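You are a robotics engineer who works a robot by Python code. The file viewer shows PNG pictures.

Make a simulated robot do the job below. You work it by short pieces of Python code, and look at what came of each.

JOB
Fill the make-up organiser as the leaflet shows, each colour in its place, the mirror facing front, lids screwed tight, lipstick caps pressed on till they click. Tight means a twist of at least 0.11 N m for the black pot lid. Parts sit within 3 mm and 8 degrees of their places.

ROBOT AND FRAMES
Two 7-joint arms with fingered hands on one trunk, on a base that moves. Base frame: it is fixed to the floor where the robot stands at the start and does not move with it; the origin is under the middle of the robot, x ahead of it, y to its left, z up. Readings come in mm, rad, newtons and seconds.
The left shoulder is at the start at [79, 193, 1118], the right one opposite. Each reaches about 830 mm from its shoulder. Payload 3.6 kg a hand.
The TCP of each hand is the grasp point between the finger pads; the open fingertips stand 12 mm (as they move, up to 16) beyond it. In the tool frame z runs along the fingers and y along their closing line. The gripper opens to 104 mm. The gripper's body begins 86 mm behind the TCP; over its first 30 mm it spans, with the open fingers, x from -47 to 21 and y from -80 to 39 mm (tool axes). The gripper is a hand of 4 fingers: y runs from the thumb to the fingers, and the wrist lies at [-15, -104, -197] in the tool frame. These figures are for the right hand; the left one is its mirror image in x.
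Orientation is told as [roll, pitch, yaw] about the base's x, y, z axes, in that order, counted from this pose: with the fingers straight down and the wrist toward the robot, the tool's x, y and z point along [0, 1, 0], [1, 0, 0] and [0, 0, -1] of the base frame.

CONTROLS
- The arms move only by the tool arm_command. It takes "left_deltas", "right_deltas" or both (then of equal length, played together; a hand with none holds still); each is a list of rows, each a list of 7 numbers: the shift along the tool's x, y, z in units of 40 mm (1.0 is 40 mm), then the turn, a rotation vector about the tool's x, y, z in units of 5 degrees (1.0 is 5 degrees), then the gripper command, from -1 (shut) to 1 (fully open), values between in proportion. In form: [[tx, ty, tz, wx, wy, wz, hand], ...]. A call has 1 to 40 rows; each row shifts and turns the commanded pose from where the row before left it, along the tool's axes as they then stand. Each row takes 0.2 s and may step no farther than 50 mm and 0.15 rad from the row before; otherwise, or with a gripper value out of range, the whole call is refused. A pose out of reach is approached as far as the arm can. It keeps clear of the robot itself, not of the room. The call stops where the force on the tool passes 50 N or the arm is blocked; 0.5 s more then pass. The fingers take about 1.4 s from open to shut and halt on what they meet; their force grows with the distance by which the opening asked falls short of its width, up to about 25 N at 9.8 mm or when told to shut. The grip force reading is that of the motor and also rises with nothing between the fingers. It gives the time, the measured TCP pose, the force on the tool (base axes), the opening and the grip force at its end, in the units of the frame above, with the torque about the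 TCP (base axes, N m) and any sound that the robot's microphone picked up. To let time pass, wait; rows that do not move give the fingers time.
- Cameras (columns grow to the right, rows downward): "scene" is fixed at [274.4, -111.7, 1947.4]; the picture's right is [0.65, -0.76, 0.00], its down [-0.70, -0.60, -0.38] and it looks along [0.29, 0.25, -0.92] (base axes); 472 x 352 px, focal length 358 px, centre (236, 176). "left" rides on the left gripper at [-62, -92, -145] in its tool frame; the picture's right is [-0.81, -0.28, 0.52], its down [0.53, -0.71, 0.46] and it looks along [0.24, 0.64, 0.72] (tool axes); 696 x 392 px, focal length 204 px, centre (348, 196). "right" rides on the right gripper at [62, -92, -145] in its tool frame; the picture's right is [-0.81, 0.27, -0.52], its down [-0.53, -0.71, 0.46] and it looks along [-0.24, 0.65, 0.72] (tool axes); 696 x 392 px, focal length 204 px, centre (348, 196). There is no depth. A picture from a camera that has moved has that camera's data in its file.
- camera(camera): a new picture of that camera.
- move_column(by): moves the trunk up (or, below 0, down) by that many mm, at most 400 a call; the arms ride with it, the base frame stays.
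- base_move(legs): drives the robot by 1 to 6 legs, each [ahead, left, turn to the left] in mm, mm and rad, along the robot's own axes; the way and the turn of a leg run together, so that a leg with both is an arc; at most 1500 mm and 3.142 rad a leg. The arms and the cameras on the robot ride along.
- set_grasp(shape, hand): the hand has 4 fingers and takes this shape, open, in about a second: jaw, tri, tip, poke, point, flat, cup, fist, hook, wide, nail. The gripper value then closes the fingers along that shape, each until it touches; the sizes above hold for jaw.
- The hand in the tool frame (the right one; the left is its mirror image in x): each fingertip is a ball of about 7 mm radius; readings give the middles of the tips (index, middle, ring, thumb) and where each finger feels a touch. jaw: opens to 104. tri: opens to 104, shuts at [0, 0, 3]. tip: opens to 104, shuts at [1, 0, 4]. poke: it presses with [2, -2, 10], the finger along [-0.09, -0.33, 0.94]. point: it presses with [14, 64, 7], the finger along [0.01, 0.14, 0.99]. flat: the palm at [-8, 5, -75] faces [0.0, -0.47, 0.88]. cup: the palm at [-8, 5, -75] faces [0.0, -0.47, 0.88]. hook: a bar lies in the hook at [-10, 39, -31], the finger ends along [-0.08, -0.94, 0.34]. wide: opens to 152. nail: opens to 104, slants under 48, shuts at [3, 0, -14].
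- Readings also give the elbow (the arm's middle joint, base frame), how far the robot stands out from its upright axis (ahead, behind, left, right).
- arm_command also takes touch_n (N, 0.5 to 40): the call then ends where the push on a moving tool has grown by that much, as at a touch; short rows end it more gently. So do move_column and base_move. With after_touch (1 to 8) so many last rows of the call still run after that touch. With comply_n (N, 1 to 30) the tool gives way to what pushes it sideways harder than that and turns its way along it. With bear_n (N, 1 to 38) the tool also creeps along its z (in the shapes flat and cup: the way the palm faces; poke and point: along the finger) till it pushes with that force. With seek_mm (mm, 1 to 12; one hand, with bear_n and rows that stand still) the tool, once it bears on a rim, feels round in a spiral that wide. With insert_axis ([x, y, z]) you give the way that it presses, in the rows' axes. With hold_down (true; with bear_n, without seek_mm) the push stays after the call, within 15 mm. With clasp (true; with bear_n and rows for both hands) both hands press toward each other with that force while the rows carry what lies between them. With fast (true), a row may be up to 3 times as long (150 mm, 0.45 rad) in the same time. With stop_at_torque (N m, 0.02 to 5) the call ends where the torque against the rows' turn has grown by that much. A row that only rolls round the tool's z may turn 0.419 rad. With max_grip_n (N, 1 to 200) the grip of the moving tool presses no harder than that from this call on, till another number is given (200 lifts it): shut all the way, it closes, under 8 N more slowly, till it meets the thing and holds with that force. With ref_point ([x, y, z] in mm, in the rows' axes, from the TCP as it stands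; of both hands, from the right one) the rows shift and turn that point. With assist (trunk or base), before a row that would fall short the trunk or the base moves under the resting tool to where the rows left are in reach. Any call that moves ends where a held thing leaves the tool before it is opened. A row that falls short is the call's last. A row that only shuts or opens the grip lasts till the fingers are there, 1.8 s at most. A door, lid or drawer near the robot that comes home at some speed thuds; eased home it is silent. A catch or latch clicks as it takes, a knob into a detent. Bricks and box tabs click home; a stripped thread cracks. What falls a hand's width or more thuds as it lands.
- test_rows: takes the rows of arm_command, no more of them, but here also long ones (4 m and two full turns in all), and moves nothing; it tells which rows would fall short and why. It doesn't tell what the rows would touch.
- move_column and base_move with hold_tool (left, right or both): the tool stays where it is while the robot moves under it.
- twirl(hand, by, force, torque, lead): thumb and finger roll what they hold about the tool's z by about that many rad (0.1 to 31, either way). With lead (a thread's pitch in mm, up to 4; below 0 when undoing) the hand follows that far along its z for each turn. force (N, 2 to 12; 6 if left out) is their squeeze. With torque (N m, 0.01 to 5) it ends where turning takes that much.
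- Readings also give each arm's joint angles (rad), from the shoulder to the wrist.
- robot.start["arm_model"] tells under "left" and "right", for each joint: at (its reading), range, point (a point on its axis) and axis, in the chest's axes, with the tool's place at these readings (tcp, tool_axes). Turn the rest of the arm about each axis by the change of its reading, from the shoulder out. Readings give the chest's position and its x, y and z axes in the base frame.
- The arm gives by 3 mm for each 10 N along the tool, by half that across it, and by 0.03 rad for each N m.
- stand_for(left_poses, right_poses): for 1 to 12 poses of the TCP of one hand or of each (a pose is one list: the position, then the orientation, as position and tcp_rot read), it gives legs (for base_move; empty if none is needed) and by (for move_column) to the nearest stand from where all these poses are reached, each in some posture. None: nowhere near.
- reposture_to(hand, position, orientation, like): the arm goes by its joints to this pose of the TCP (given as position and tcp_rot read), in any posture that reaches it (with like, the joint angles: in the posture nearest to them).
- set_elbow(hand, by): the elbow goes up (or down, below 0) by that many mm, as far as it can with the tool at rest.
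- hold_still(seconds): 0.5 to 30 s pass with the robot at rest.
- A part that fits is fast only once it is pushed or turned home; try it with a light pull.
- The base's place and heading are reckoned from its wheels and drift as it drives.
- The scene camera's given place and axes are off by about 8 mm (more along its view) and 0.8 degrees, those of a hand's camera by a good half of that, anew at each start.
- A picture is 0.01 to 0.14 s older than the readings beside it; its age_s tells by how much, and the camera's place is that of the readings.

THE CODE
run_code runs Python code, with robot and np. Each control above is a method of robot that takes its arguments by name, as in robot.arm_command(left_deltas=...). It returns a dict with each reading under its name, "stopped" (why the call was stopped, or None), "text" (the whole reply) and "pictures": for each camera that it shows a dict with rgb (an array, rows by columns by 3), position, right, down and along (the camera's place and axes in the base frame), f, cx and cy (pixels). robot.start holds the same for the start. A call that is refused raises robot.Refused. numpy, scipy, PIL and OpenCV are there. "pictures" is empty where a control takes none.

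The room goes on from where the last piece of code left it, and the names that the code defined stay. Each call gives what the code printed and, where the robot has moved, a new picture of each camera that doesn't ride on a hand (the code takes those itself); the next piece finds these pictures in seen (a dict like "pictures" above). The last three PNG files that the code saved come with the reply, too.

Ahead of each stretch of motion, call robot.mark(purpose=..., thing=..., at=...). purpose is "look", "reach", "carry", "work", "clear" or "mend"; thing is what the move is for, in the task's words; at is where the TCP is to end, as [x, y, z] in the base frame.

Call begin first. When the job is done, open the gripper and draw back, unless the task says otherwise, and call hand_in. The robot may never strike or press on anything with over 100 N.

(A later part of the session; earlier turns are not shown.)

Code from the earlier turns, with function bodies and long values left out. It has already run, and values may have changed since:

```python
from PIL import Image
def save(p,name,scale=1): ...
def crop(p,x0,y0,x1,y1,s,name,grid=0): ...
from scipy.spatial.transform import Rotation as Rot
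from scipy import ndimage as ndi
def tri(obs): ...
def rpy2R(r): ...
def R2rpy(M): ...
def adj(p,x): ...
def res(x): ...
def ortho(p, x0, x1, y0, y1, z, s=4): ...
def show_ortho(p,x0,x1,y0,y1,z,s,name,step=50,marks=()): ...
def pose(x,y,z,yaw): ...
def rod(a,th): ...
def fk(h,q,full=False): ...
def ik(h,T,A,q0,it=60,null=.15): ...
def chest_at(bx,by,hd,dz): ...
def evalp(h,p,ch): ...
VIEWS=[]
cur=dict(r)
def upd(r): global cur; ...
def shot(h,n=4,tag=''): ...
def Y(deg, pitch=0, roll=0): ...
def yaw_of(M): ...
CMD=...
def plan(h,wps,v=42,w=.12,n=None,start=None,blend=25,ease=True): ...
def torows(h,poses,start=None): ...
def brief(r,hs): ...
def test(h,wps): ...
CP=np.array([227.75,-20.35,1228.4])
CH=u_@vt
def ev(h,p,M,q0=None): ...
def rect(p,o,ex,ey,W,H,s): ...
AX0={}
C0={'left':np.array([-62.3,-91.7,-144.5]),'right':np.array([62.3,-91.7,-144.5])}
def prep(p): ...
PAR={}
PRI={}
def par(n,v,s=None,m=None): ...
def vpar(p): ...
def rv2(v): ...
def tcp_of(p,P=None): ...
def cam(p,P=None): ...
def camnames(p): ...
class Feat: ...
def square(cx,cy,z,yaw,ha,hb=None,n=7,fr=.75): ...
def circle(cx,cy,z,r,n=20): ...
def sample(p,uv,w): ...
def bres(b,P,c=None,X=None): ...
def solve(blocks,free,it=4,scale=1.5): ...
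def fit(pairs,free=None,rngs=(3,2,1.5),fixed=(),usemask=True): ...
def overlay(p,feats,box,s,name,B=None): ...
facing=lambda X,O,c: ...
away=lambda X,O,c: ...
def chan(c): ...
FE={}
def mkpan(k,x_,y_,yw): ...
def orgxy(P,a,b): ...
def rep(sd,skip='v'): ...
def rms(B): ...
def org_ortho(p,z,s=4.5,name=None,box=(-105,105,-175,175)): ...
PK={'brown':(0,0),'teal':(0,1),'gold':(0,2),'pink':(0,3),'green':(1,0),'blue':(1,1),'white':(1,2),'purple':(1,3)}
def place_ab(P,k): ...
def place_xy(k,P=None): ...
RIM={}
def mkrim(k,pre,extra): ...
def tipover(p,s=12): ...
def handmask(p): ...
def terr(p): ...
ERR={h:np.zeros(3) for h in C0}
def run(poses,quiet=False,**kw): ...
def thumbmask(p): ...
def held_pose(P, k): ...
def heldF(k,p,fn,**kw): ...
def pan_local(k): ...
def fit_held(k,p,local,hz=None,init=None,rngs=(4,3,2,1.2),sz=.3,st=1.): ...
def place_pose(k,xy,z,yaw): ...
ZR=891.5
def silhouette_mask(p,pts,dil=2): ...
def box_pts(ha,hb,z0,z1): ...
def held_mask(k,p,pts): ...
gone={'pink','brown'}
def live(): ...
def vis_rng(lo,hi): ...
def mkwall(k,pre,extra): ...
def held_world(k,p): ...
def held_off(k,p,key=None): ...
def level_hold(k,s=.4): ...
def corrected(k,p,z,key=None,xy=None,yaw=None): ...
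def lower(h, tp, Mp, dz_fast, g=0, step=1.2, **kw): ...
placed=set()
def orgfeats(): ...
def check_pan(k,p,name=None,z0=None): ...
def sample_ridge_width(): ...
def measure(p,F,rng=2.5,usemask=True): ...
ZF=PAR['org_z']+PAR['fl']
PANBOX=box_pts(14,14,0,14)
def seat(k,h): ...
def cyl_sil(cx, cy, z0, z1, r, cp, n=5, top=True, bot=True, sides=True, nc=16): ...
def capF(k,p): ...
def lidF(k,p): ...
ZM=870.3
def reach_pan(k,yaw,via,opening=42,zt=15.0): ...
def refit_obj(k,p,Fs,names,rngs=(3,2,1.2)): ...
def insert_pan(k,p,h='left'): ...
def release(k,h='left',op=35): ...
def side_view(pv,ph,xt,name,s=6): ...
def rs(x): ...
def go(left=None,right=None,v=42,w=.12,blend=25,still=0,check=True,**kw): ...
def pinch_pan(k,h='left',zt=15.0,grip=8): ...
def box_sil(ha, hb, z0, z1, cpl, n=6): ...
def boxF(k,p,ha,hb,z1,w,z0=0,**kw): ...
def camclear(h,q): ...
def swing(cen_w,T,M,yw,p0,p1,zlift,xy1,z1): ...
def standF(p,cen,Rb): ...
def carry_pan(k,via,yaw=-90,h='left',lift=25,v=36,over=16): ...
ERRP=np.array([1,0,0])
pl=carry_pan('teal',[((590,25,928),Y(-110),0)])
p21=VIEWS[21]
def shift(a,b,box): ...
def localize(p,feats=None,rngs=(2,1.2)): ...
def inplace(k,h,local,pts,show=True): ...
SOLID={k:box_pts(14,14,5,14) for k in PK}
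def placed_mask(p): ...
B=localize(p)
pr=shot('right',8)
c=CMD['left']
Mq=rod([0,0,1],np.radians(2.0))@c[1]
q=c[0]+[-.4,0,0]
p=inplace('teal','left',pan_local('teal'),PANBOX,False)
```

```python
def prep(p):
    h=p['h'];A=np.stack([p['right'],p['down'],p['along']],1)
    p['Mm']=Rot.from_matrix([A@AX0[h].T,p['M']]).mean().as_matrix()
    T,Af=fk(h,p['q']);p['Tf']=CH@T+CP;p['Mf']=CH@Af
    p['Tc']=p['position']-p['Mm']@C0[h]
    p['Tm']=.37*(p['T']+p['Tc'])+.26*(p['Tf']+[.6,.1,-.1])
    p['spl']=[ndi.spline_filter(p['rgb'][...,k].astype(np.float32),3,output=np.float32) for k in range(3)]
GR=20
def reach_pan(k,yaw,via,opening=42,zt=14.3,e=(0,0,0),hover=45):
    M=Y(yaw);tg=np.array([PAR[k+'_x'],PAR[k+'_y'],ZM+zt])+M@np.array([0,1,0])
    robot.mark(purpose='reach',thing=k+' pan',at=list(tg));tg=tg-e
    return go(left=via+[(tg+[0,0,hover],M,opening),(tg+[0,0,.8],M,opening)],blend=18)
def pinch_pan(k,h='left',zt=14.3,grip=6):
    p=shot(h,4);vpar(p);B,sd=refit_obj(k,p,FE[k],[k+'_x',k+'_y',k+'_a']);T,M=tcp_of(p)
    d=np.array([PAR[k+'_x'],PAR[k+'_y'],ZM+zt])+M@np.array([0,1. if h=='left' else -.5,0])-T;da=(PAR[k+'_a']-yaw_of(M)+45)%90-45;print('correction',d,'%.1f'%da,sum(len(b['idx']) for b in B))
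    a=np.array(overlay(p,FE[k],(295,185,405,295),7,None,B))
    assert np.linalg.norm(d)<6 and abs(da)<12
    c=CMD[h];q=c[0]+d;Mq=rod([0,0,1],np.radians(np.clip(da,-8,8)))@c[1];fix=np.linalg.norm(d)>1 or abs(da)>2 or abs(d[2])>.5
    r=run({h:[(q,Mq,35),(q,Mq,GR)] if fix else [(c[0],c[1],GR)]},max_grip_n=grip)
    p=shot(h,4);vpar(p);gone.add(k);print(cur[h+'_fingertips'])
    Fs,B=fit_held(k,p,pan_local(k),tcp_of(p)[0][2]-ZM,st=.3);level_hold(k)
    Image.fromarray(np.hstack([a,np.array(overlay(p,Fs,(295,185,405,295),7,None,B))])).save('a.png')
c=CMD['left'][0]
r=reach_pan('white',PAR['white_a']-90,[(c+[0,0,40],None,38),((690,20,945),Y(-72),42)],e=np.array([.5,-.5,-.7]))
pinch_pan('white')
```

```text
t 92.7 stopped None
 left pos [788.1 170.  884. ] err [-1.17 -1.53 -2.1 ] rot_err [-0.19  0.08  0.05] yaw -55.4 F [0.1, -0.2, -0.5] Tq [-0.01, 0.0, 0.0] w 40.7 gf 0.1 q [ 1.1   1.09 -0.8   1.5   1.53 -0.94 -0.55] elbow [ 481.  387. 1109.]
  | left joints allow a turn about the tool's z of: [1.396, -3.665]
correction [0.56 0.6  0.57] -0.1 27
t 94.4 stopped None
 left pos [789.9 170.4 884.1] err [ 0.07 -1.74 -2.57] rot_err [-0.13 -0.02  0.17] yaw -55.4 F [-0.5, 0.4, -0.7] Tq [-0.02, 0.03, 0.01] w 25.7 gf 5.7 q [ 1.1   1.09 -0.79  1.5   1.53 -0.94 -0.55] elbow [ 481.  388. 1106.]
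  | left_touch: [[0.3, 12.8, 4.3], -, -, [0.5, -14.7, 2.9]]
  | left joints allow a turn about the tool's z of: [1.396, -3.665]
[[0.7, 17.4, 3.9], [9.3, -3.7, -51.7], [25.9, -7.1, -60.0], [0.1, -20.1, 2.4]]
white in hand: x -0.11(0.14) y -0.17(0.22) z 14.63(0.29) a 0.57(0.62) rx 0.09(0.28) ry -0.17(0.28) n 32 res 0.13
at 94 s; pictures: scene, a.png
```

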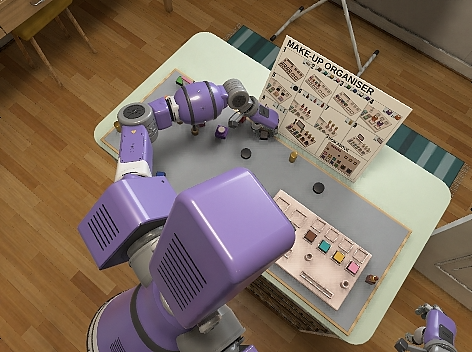

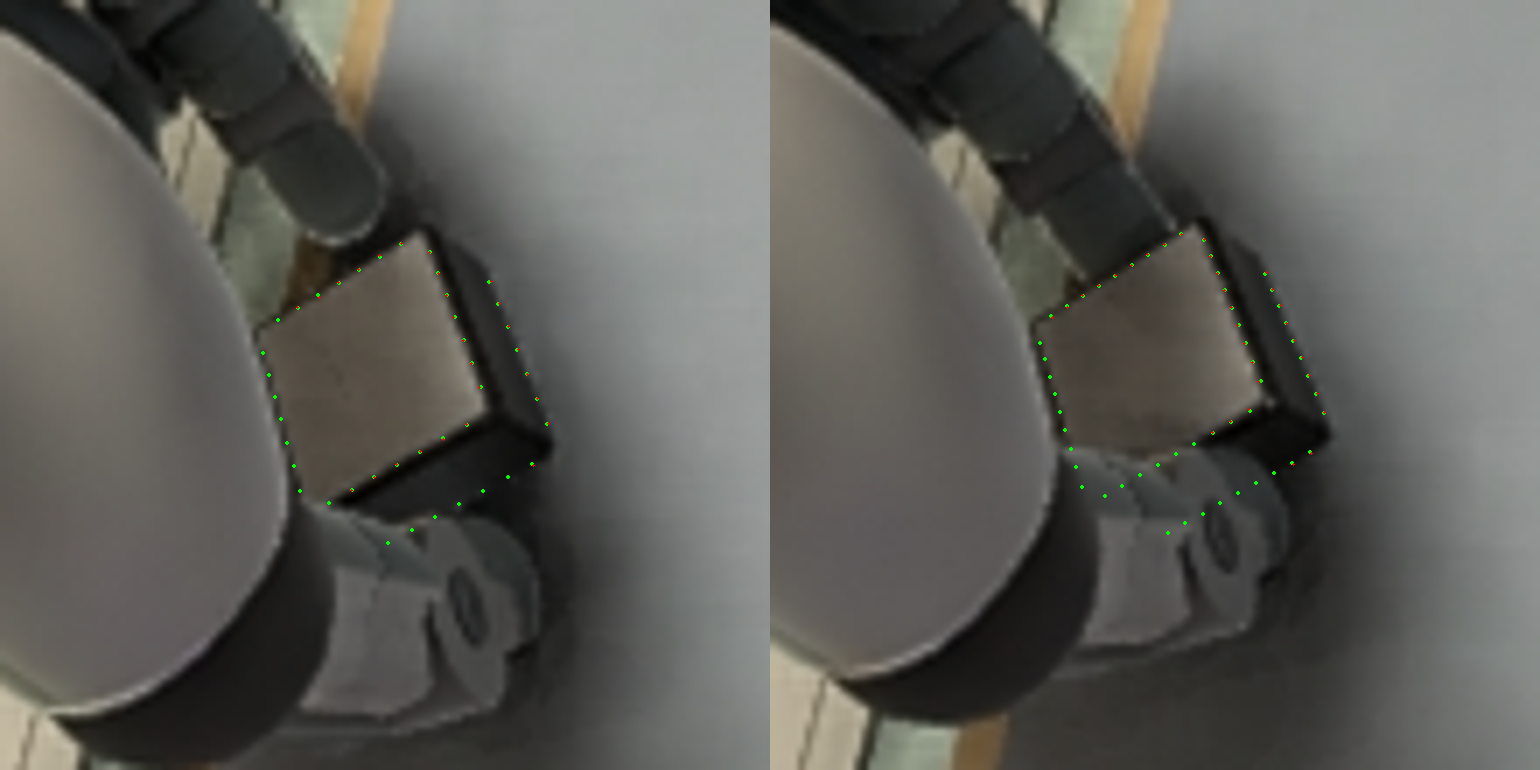

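```python
def carry_pan(k,via,yaw=-90,h='left',lift=25,v=36,over=16):
    tp,Mp=place_pose(k,place_xy(k),ZR+7,PAR['org_a']+yaw)
    robot.mark(purpose='carry',thing=k+' pan',at=list(tp-[0,0,9]))
    c=CMD[h][0];tp=tp-ERRP
    r=go(**{h:[(c+[0,0,lift],None,GR)]+via+[(tp+[0,10,over],Mp,GR),(tp,Mp,GR)]},blend=14,v=v)
    if r['stopped']: return None
    p=shot(h,6);vpar(p);p['xmask']=held_mask(k,p,PANBOX)|placed_mask(p)
    B=localize(p,rngs=(3,2,1.2));rms(B);Fs,B2=fit_held(k,p,pan_local(k),rngs=(3,2,1.2));held_off(k,p)
    print([round(float(PAR[f"v{p['id']}_{a}{k_}"]),2) for a in'tr' for k_ in range(3)],cur[h+'_fingertips'])
    overlay(p,orgfeats()+Fs,(290,150,450,310),7,'a.png',B+B2);return p
def insert_pan(k,p,h='left'):
    tp,Mp=corrected(k,p,ZF+2.8)
    tp[2]=max(tp[2],891.4+11.9-ERR[h][2])
    r=lower(h,tp,Mp,892.6-(tp[2]+ERR[h][2]-PAR[k+'_hz']),g=GR,touch_n=3)
    return inplace(k,h,pan_local(k),PANBOX)
ERRP=np.array([.5,-.6,-1.2])
pl=carry_pan('white',[((715,80,922),Y(-68),GR)])
```

```text
t 98.0 stopped None
 left pos [ 655.9 -252.   912.4] err [ 1.2  -0.06 -1.93] rot_err [ 0.2   0.12 -0.15] yaw -88.6 F [-0.7, 0.3, -0.4] Tq [0.01, 0.0, 0.01] w 25.7 gf 6.4 q [ 1.45  0.19 -1.14  1.41  1.15 -1.13 -0.26] elbow [ 570.  122. 1071.]
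  | left_touch: [[-0.7, 12.9, 4.7], -, -, [-0.4, -15.4, 3.2]]
  | left joints allow a turn about the tool's z of: [1.047, -2.443]
{57: (194, 0.2)}
white in hand: x 0.24(0.19) y -0.25(0.23) z 14.65(0.29) a 0.98(0.72) rx 0.09(0.36) ry -0.03(0.39) n 23 res 0.10
off from place [1.24 0.72]  z 898.4  yaw off 0.34 tilt [ 0.16 -0.18]
[0.55, 0.41, 0.07, 0.12, 2.65, 0.62] [[0.7, 17.4, 3.9], [9.4, -3.2, -58.3], [25.3, -5.2, -66.2], [0.1, -20.1, 2.4]]
at 98 s; pictures: scene, a.png
```

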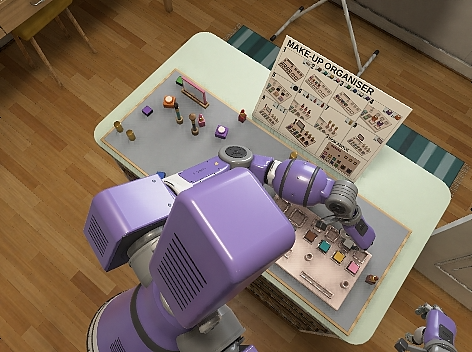

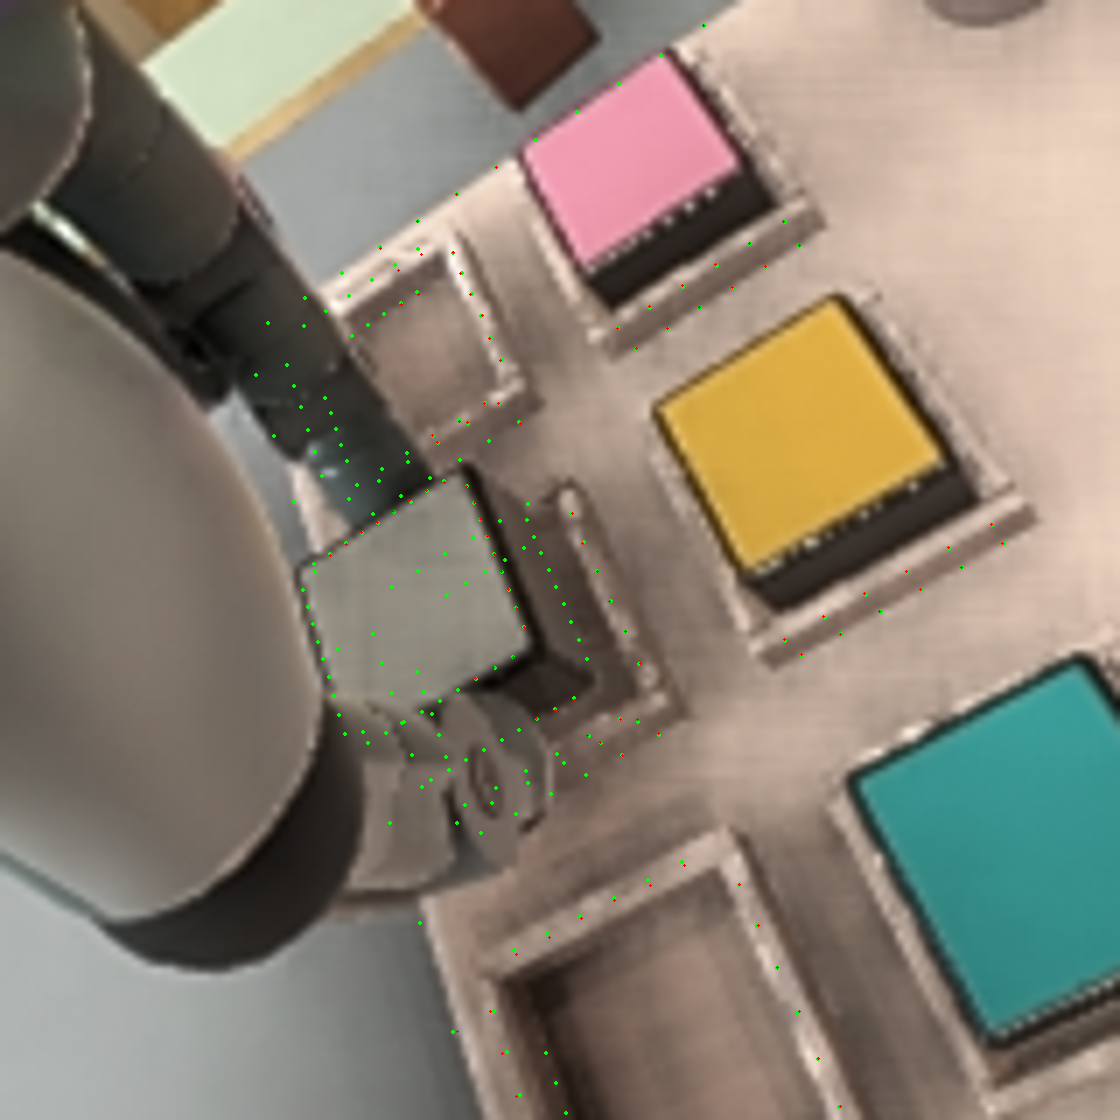

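```python
def finish_pan(k,p):
    p=insert_pan(k,p);X,W=held_world(k,p);off=X[:2]-place_xy(k);da=(np.degrees(np.arctan2(W[1,0],W[0,0]))-PAR['org_a']+45)%90-45
    if np.abs(off).max()<1.15 and X[2]<890.9 and abs(da)<2.5: release(k);return True
    return False
print(finish_pan('white',pl))
```

```text
off from place [1.24 0.72]  z 898.4  yaw off 0.34 tilt [ 0.16 -0.18]
t 99.4 stopped None
 left pos [ 653.9 -253.4  903.8] err [ 0.48 -0.79 -0.77] rot_err [-0.19  0.04  0.25] yaw -88.6 F [0.6, 1.5, 1.6] Tq [0.01, 0.0, -0.02] w 25.7 gf 5.8 q [ 1.43  0.19 -1.15  1.41  1.13 -1.11 -0.26] elbow [ 568.  121. 1067.]
  | left_touch: [[0.1, 13.1, 4.3], -, -, [1.2, -15.4, 3.1]]
  | left joints allow a turn about the tool's z of: [1.047, -2.094]
{58: (166, 0.19)}
white in hand: x 0.29(0.17) y -0.19(0.22) z 14.58(0.29) a -0.90(0.68) rx -0.07(0.36) ry -0.25(0.37) n 29 res 0.14
off from place [-0.59 -0.78]  z 889.6  yaw off -1.49 tilt [0.02 0.47]
white seat: off [-0.08 -0.18] dz 0.8 yaw 0.2 tilt 0.8 0.7
True
at 101 s; pictures: scene, a.png
```

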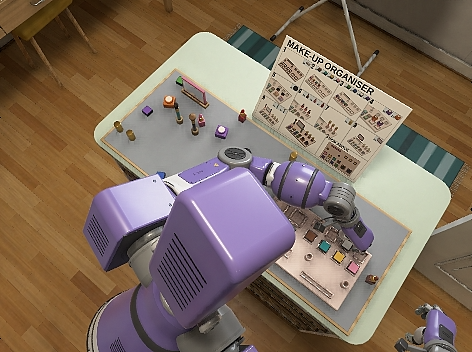

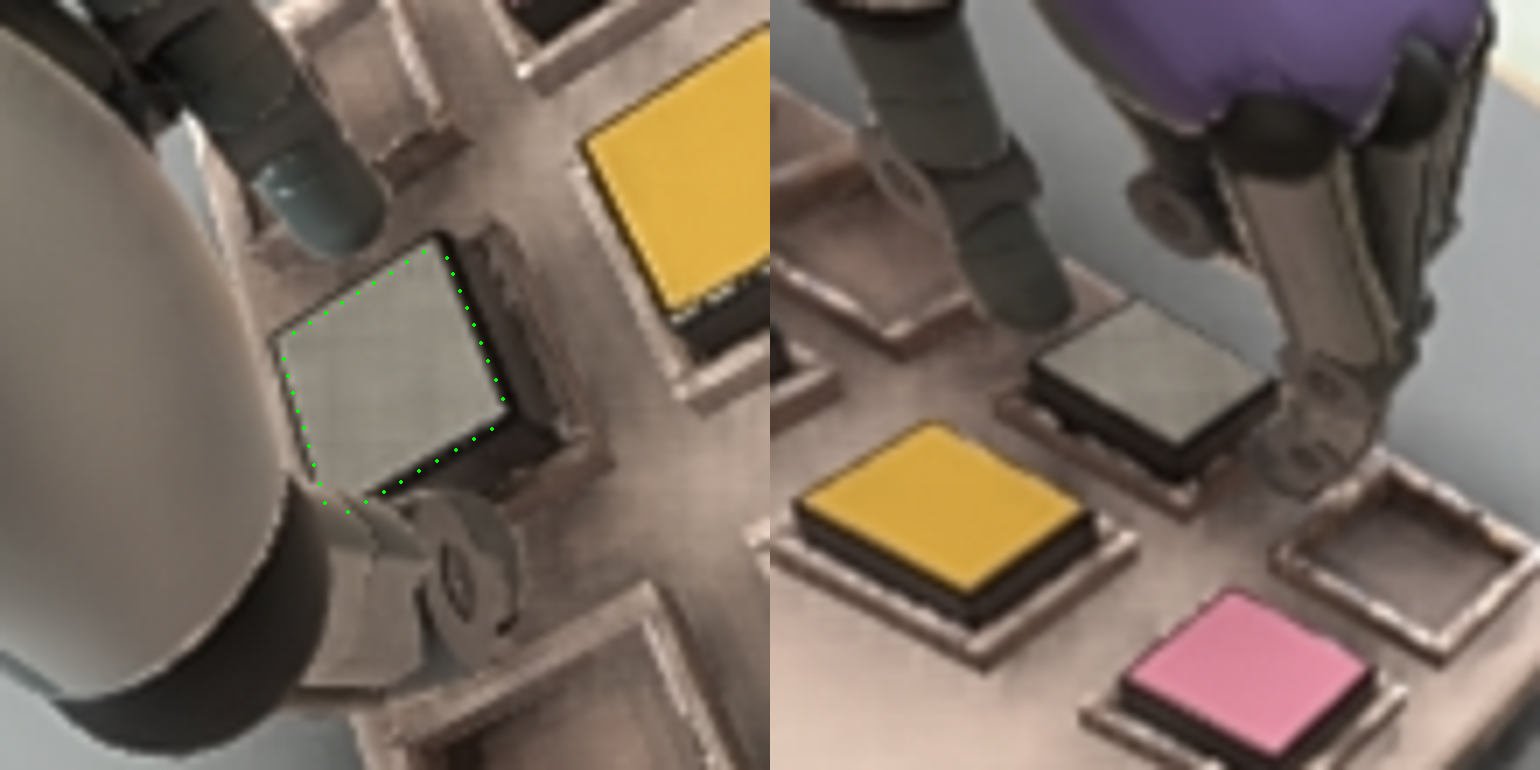

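```python
c=CMD['left'][0]
r=reach_pan('blue',PAR['blue_a']-90,[(c+[0,0,38],None,38),((612,40,938),Y(-92),42),((540,235,930),Y(-85),42)],e=np.array([-1,-.5,-1.]),hover=36)
pinch_pan('blue')
```

```text
t 105.4 stopped None
 left pos [456.  330.2 885.6] err [ 1.26 -0.81 -0.8 ] rot_err [-0.05 -0.03 -0.18] yaw -56.0 F [-0.3, 0.5, -0.1] Tq [0.04, 0.02, 0.01] w 40.7 gf 0.1 q [ 1.4   2.22 -1.91  2.23  2.47 -0.43 -1.66] elbow [ 229.  455. 1306.]
  | left joints allow a turn about the tool's z of: [3.142, -0.873]
correction [-1.69  0.56 -1.62] 0.8 27
t 107.1 stopped None
 left pos [453.7 331.4 883.5] err [ 0.65 -0.17 -1.28] rot_err [-0.07  0.3  -0.01] yaw -55.0 F [-0.3, 0.1, -0.2] Tq [0.02, -0.03, 0.02] w 24.0 gf 5.6 q [ 1.4   2.23 -1.93  2.23  2.47 -0.41 -1.67] elbow [ 222.  455. 1305.]
  | left_touch: [[-0.5, 13.0, 3.9], -, -, [0.2, -14.9, 3.2]]
  | left joints allow a turn about the tool's z of: [3.142, -0.873]
[[-0.5, 17.8, 4.3], [7.7, -3.6, -52.1], [25.8, -7.3, -59.7], [-0.2, -21.0, 1.8]]
blue in hand: x -0.46(0.16) y -0.75(0.23) z 13.82(0.29) a -0.44(0.68) rx 0.07(0.28) ry -0.17(0.29) n 27 res 0.23
at 107 s; pictures: scene, a.png
```

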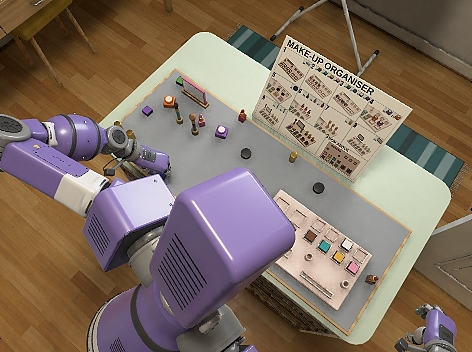

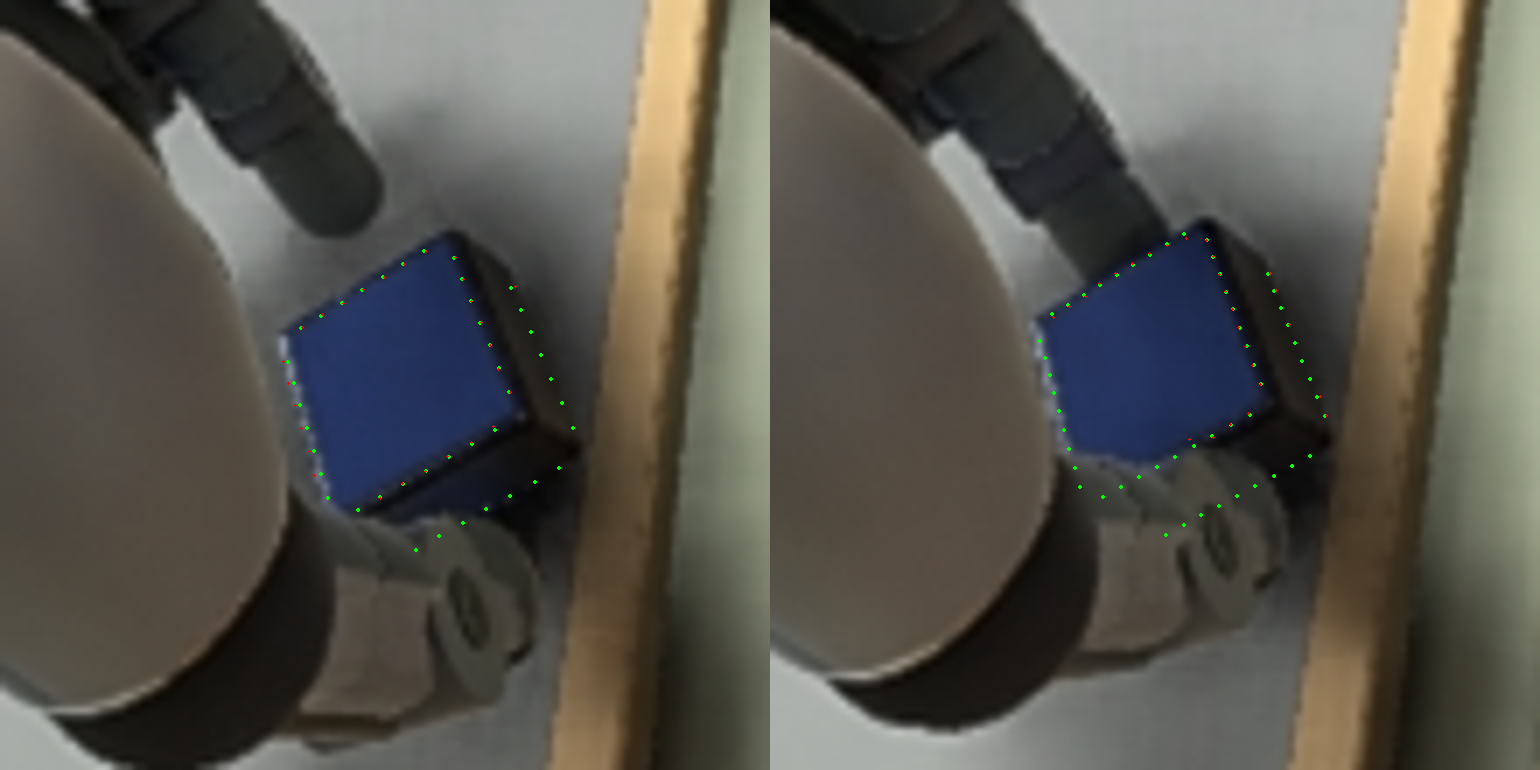

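```python
ERRP=np.array([1,-.3,-1.5])
pl=carry_pan('blue',[((545,245,908),Y(-84),GR),((620,70,922),Y(-90),GR)],lift=20)
```

```text
t 111.5 stopped None
 left pos [ 651.7 -204.9  911.6] err [-1.07 -2.03 -2.23] rot_err [ 0.01 -0.11 -0.01] yaw -87.5 F [-0.8, -0.3, -0.6] Tq [0.01, 0.01, 0.0] w 23.8 gf 6.3 q [ 1.5   0.38 -1.26  1.59  1.22 -1.04 -0.17] elbow [ 580.  177. 1086.]
  | left_touch: [[-0.2, 12.8, 4.3], -, -, [-0.7, -15.6, 3.0]]
  | left joints allow a turn about the tool's z of: [1.396, -3.142]
{63: (227, 0.24)}
blue in hand: x 0.03(0.20) y -1.08(0.23) z 13.93(0.29) a -0.17(0.77) rx 0.26(0.39) ry -0.11(0.39) n 24 res 0.19
off from place [-0.66 -0.87]  z 897.2  yaw off 0.38 tilt [-0.09 -0.14]
[0.62, 0.34, -0.57, -0.02, 2.05, 0.52] [[-0.5, 17.8, 4.3], [9.0, -2.7, -57.8], [25.0, -5.1, -65.1], [0.3, -19.8, 2.5]]
at 112 s; pictures: scene, a.png
```

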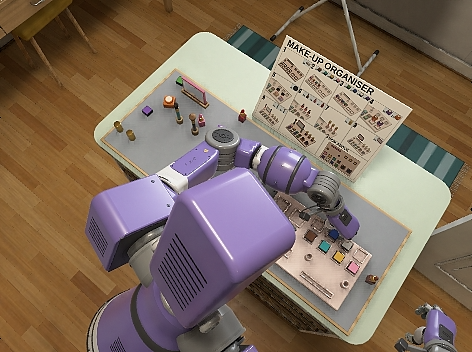

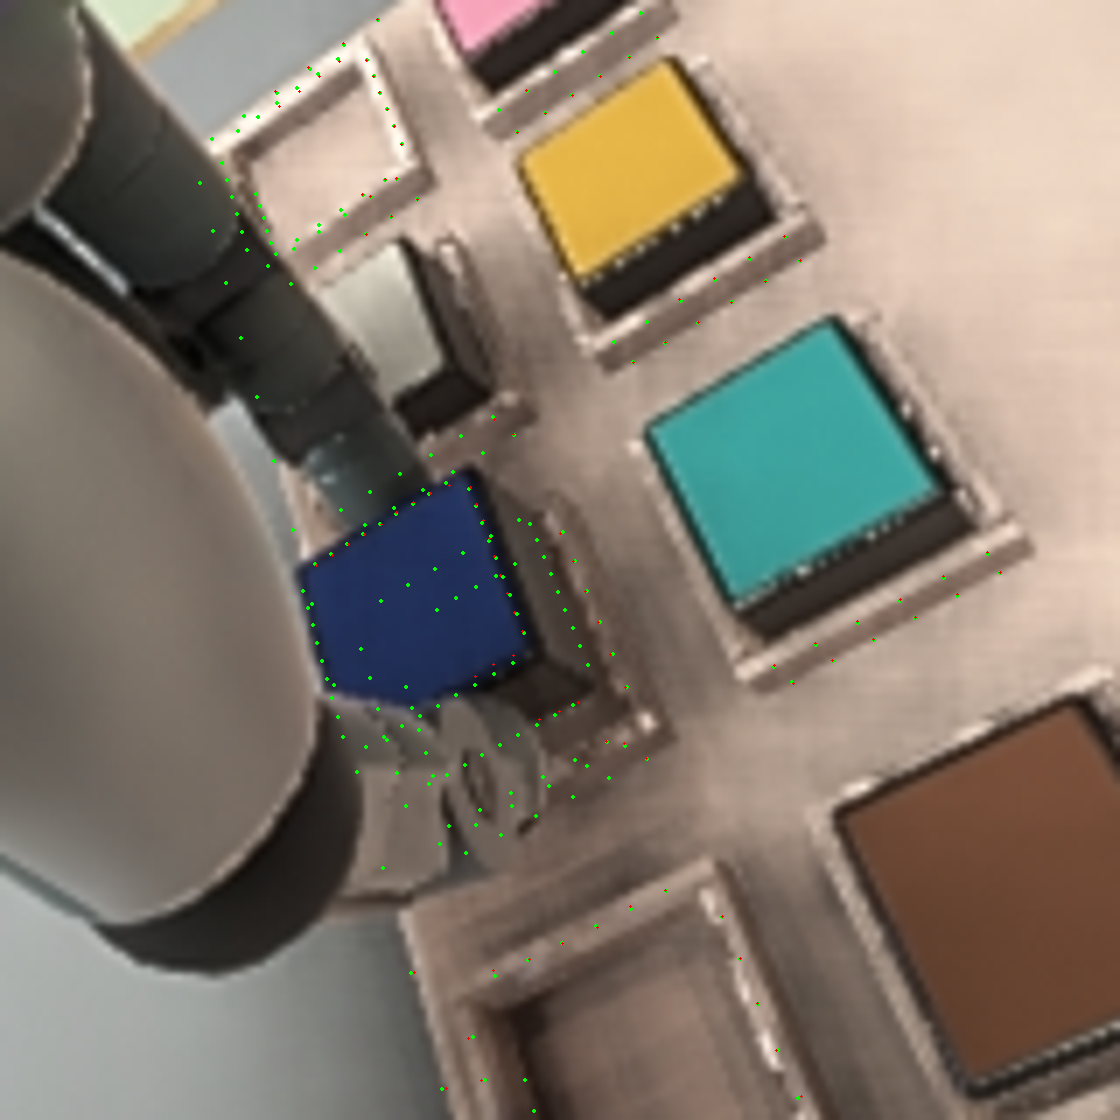

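```python
print(finish_pan('blue',pl))
```

```text
off from place [-0.66 -0.87]  z 897.2  yaw off 0.38 tilt [-0.09 -0.14]
t 112.9 stopped None
 left pos [ 653.3 -202.2  905.5] err [-0.14 -0.23 -0.47] rot_err [-0.02 -0.21 -0.04] yaw -87.9 F [0.2, 0.5, 0.2] Tq [0.01, 0.0, 0.03] w 23.7 gf 6.0 q [ 1.49  0.38 -1.26  1.58  1.23 -1.03 -0.2 ] elbow [ 579.  180. 1088.]
  | left_touch: [[-0.3, 13.0, 4.7], -, -, [0.0, -14.5, 3.4]]
  | left joints allow a turn about the tool's z of: [1.396, -3.142]
{64: (212, 0.2)}
blue in hand: x -0.03(0.19) y -0.93(0.22) z 13.91(0.29) a -0.25(0.73) rx 0.27(0.38) ry -0.08(0.39) n 24 res 0.13
off from place [0.7  0.71]  z 891.1  yaw off -0.19 tilt [-0.19 -0.03]
False
at 113 s; pictures: scene, a.png
```

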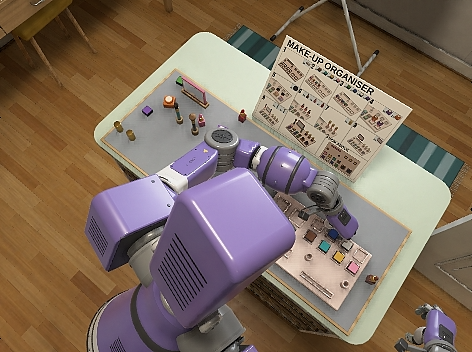

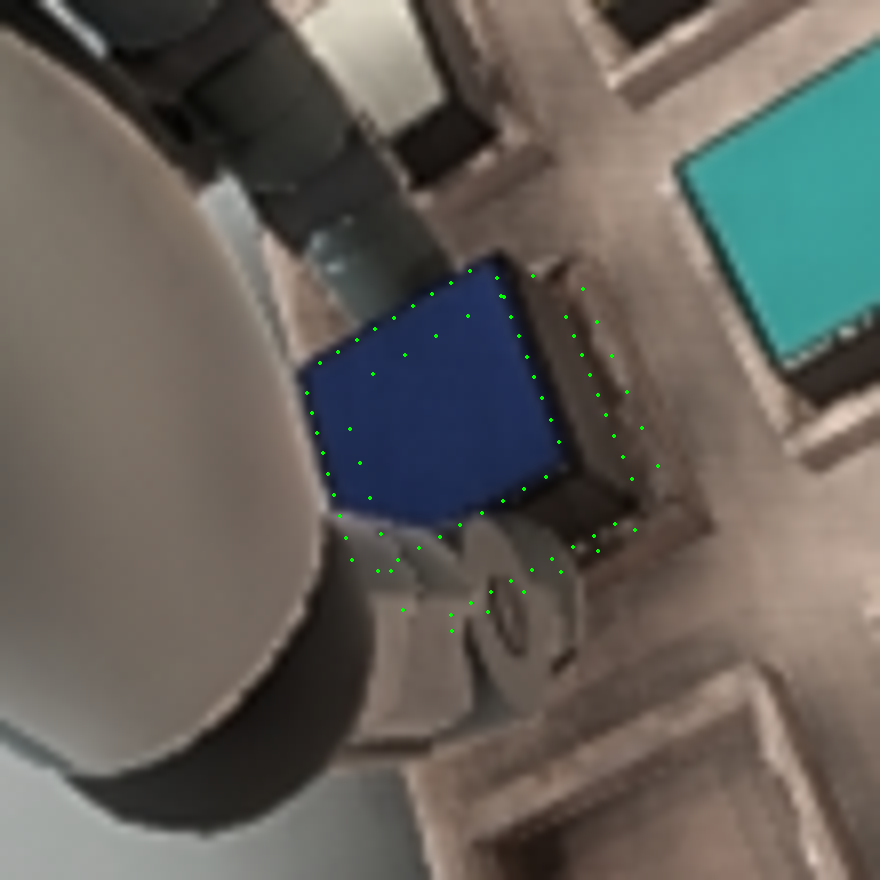

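```python
def ease_in(k,p,dz,h='left',gain=.8):
    X,W=held_world(k,p);off=X[:2]-place_xy(k);c=CMD[h];q=c[0]-np.r_[off*gain,0];n=int(np.ceil(dz/.9))
    return run({h:[(q-[0,0,dz*(i+1)/n],c[1],c[2]) for i in range(n)]},touch_n=2.5)
r=ease_in('blue',VIEWS[64],1.7);release('blue')
```

```text
t 114.4 stopped stopped in row 2 (left hand): the force on the tool changed by as much as was asked; the commanded pose now lies on the row's line, as far along as the tool got
 left pos [ 652.8 -203.1  903.5] err [-0.64 -1.13 -2.47] rot_err [-0.02 -0.21 -0.04] yaw -87.9 F [-2.7, 0.8, 2.2] Tq [-0.01, -0.03, -0.01] w 23.8 gf 5.9 q [ 1.48  0.38 -1.26  1.58  1.23 -1.03 -0.2 ] elbow [ 579.  180. 1082.]
  | left_touch: [[0.1, 12.9, 4.0], -, -, [0.1, -14.9, 2.9]]
  | left joints allow a turn about the tool's z of: [1.396, -3.142]
  | stopped in row 2 (left hand): the force on the tool changed by as much as was asked; the commanded pose now lies on the row's line, as far along as the tool got
blue seat: off [ 0.06 -0.04] dz -0.3 yaw 1.0 tilt 1.3 1.4
at 116 s; pictures: scene, a.png
```

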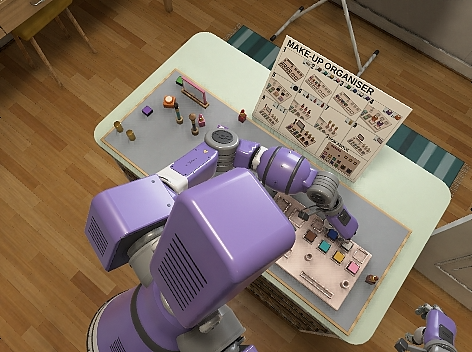

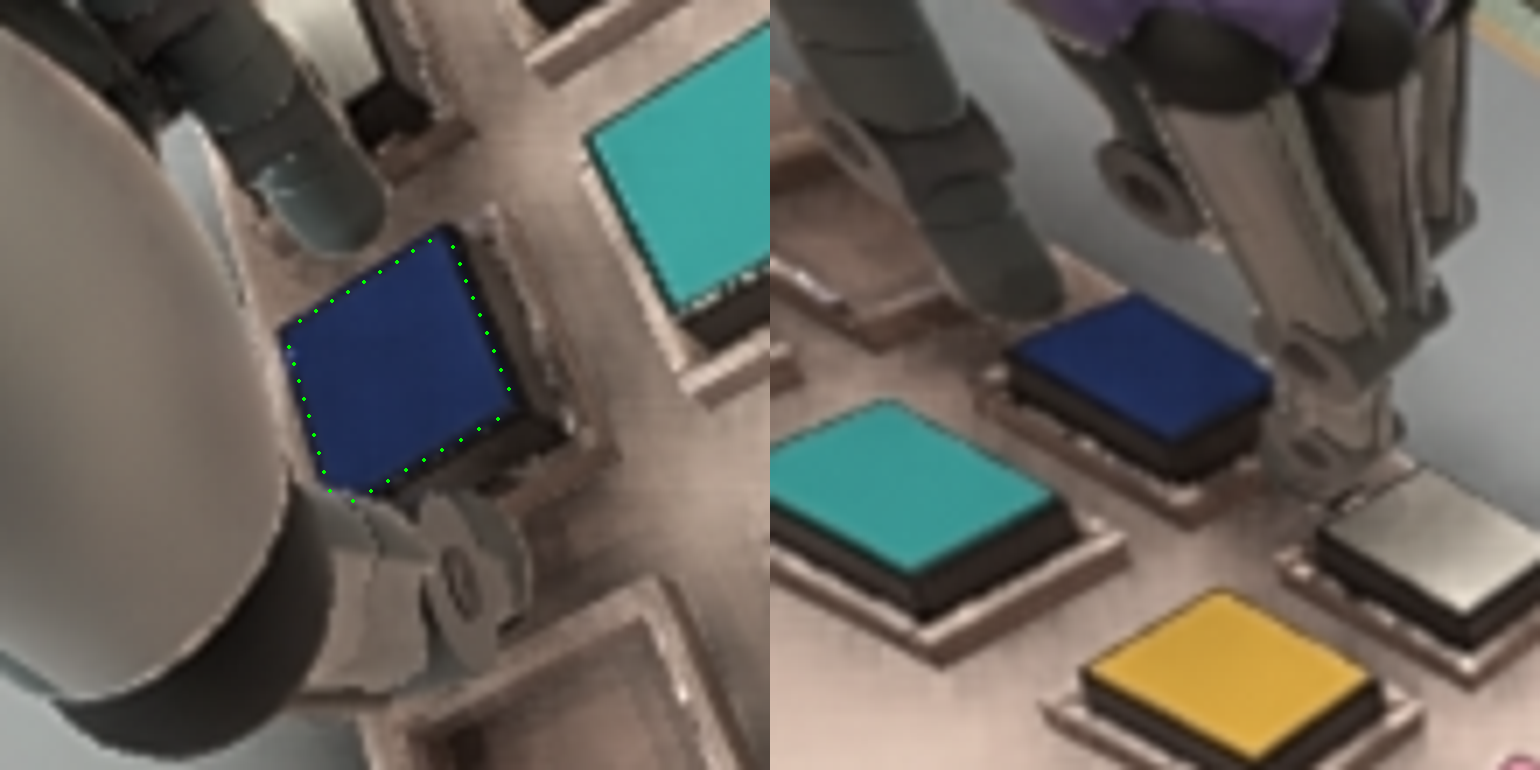

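```python
def anchor(h='left',p=None):
    p=p or [v for v in VIEWS if v['h']==h and 'Tm' in v][-1];CMD[h][0]=np.array(tcp_of(p)[0])
anchor();c=CMD['left'][0]
r=reach_pan('purple',PAR['purple_a']-90,[(c+[0,0,38],None,38),((610,60,938),Y(-90),42),((558,320,935),Y(-89),42),((562,460,932),Y(-89),42)],hover=38)
pinch_pan('purple')
```

```text
t 120.7 stopped None
 left pos [595.7 538.6 887.8] err [-2.71  1.21  2.4 ] rot_err [-0.23 -0.06 -0.34] yaw -89.1 F [-0.6, -0.9, 0.2] Tq [0.04, 0.01, -0.03] w 42.8 gf 0.0 q [ 1.2   1.48 -1.4   0.61  2.54 -1.62 -2.35] elbow [ 420.  448. 1182.]
  | left joints allow a turn about the tool's z of: [0.873, -2.793]
correction [ 1.51  2.18 -4.35] -0.4 25
t 122.0 stopped None
 left pos [598.9 538.6 883.8] err [-1.01 -0.97  2.75] rot_err [ 0.06 -0.17 -0.  ] yaw -89.2 F [-0.4, -0.9, -0.2] Tq [-0.01, -0.03, 0.0] w 26.4 gf 5.5 q [ 1.2   1.45 -1.4   0.56  2.53 -1.63 -2.36] elbow [ 423.  448. 1176.]
  | left_touch: [[-0.5, 14.4, 3.7], -, -, [0.0, -14.0, 3.3]]
  | left joints allow a turn about the tool's z of: [0.349, -2.793]
[[-0.1, 19.1, 4.9], [8.7, -4.5, -48.1], [24.4, -6.9, -55.7], [-0.5, -20.7, 4.2]]
purple in hand: x 0.05(0.15) y -0.06(0.22) z 13.74(0.29) a -0.29(0.71) rx 0.20(0.28) ry -0.29(0.28) n 34 res 0.28
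at 122 s; pictures: scene, a.png
```

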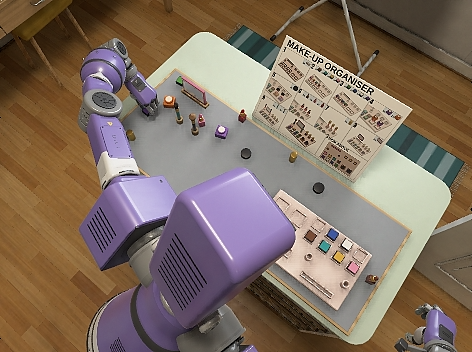

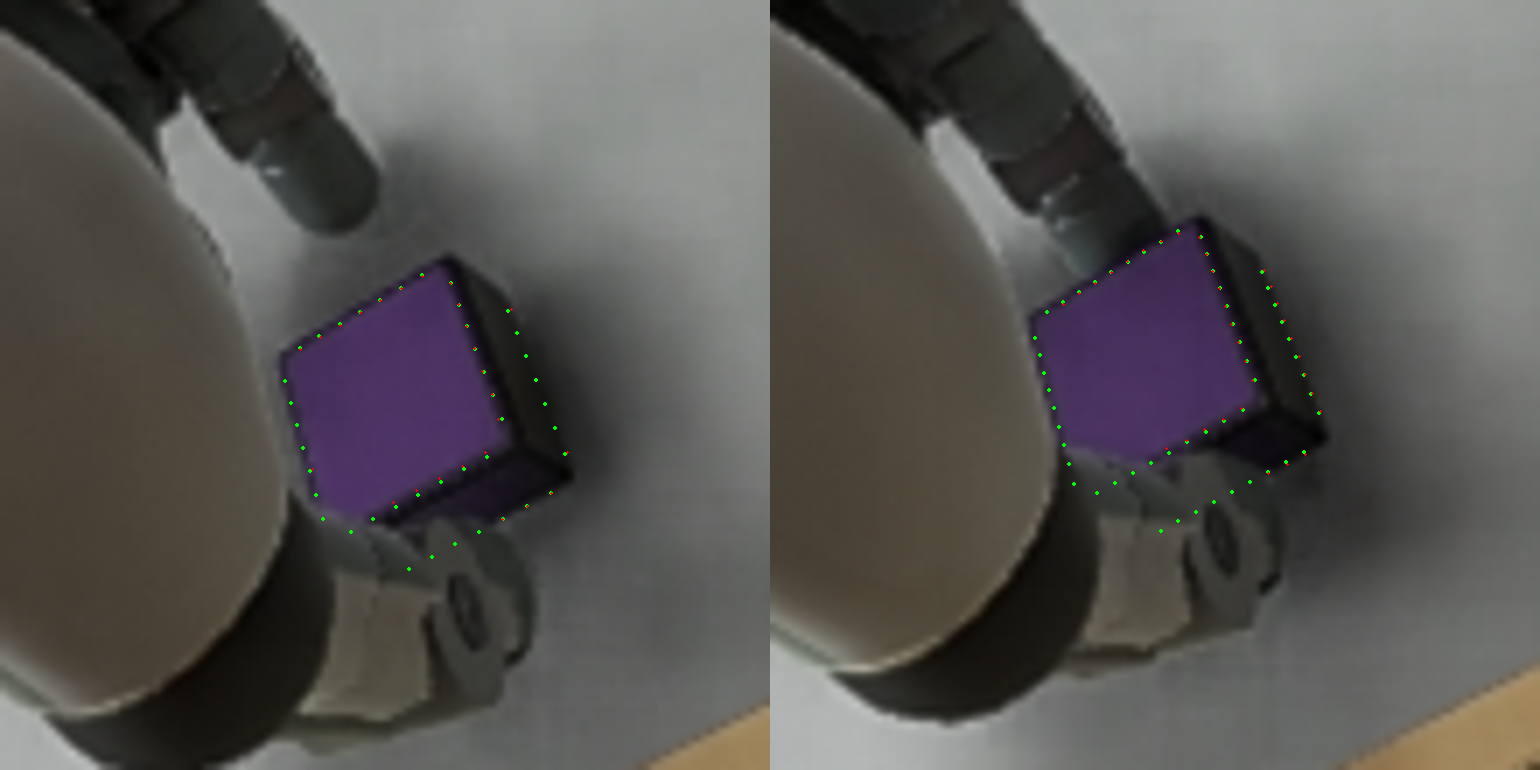

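```python
def carry_pan(k,via,yaw=-90,h='left',lift=25,v=36,over=16):
    tp,Mp=place_pose(k,place_xy(k),ZR+7,PAR['org_a']+yaw)
    robot.mark(purpose='carry',thing=k+' pan',at=list(tp-[0,0,9]))
    c=CMD[h][0];tp=tp-ERRP
    r=go(**{h:[(c+[0,0,lift],None,GR)]+via+[(tp+[0,10,over],Mp,GR),(tp,Mp,GR)]},blend=14,v=v,still=1)
    if r['stopped']: return None
    p=shot(h,6);vpar(p);p['xmask']=held_mask(k,p,PANBOX)|placed_mask(p)
    B=localize(p,rngs=(3,2,1.2));rms(B);Fs,B2=fit_held(k,p,pan_local(k),rngs=(3,2,1.2));held_off(k,p)
    print([round(float(PAR[f"v{p['id']}_{a}{k_}"]),2) for a in'tr' for k_ in range(3)],cur[h+'_fingertips'])
    overlay(p,orgfeats()+Fs,(290,150,450,310),7,'a.png',B+B2);return p
ERRP=np.array([0,0,0])
pl=carry_pan('purple',[((560,450,905),Y(-89),GR),((556,320,908),Y(-89),GR),((615,70,922),Y(-90),GR),((650,-100,928),Y(-89),GR)],lift=18,v=40)
```

```text
t 124.2 stopped stopped in row 9 (left hand): the held thing left the tool; the commanded pose is now the measured one
 left pos [557.2 332.8 909.9] err [ 0.15 -1.38  2.15] rot_err [ 0.29 -0.11 -0.02] yaw -89.0 F [-0.7, 0.7, 0.1] Tq [-0.01, 0.0, 0.04] w 18.3 gf 6.3 q [ 1.16  1.88 -1.36  1.87  2.43 -0.93 -1.78] elbow [ 335.  466. 1271.]
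  | left joints allow a turn about the tool's z of: [2.269, -1.745]
  | stopped in row 9 (left hand): the held thing left the tool; the commanded pose is now the measured one
at 124 s; pictures: scene
```

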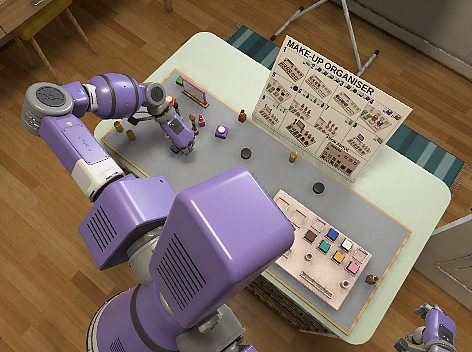

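```python
pl=shot('left',6);vpar(pl);save(pl,'l.png',2);print(cur['left_fingertips'],cur['text'][-600:])
ps=shot('scene',6);crop(ps,95,60,300,200,7,'b.png')
```

```text
[[-0.7, 10.9, 1.5], [8.2, -3.8, -51.1], [24.7, -6.6, -58.0], [0.2, -10.5, 1.1]] ], [-7.7, 31.7, 3.7], [-25.4, -6.8, -56.1], [-0.4, -31.7, 2.8]]
right_joint angles: [1.869, 1.499, -1.496, 1.96, -1.737, 0.915, -2.894]
right_elbow: [168.1, -524.8, 1217.1]
left joints allow a turn about the tool's z of: [2.269, -1.745]
trunk travel left (down, up): [-449.0, 87.0]
robot x, y, heading: [190.3, -9.7, -0.261]
stands out: [544.0, 260.0, 611.0, 564.0]
chest position: [229.1, -20.2, 1227.6]
chest axes: [[0.887, -0.2388, -0.3953], [0.2596, 0.9657, -0.0007], [0.3819, -0.102, 0.9186]]
stopped in row 9 (left hand): the held thing left the tool; the commanded pose is now the measured one
at 124 s; pictures: l.png, b.png
```

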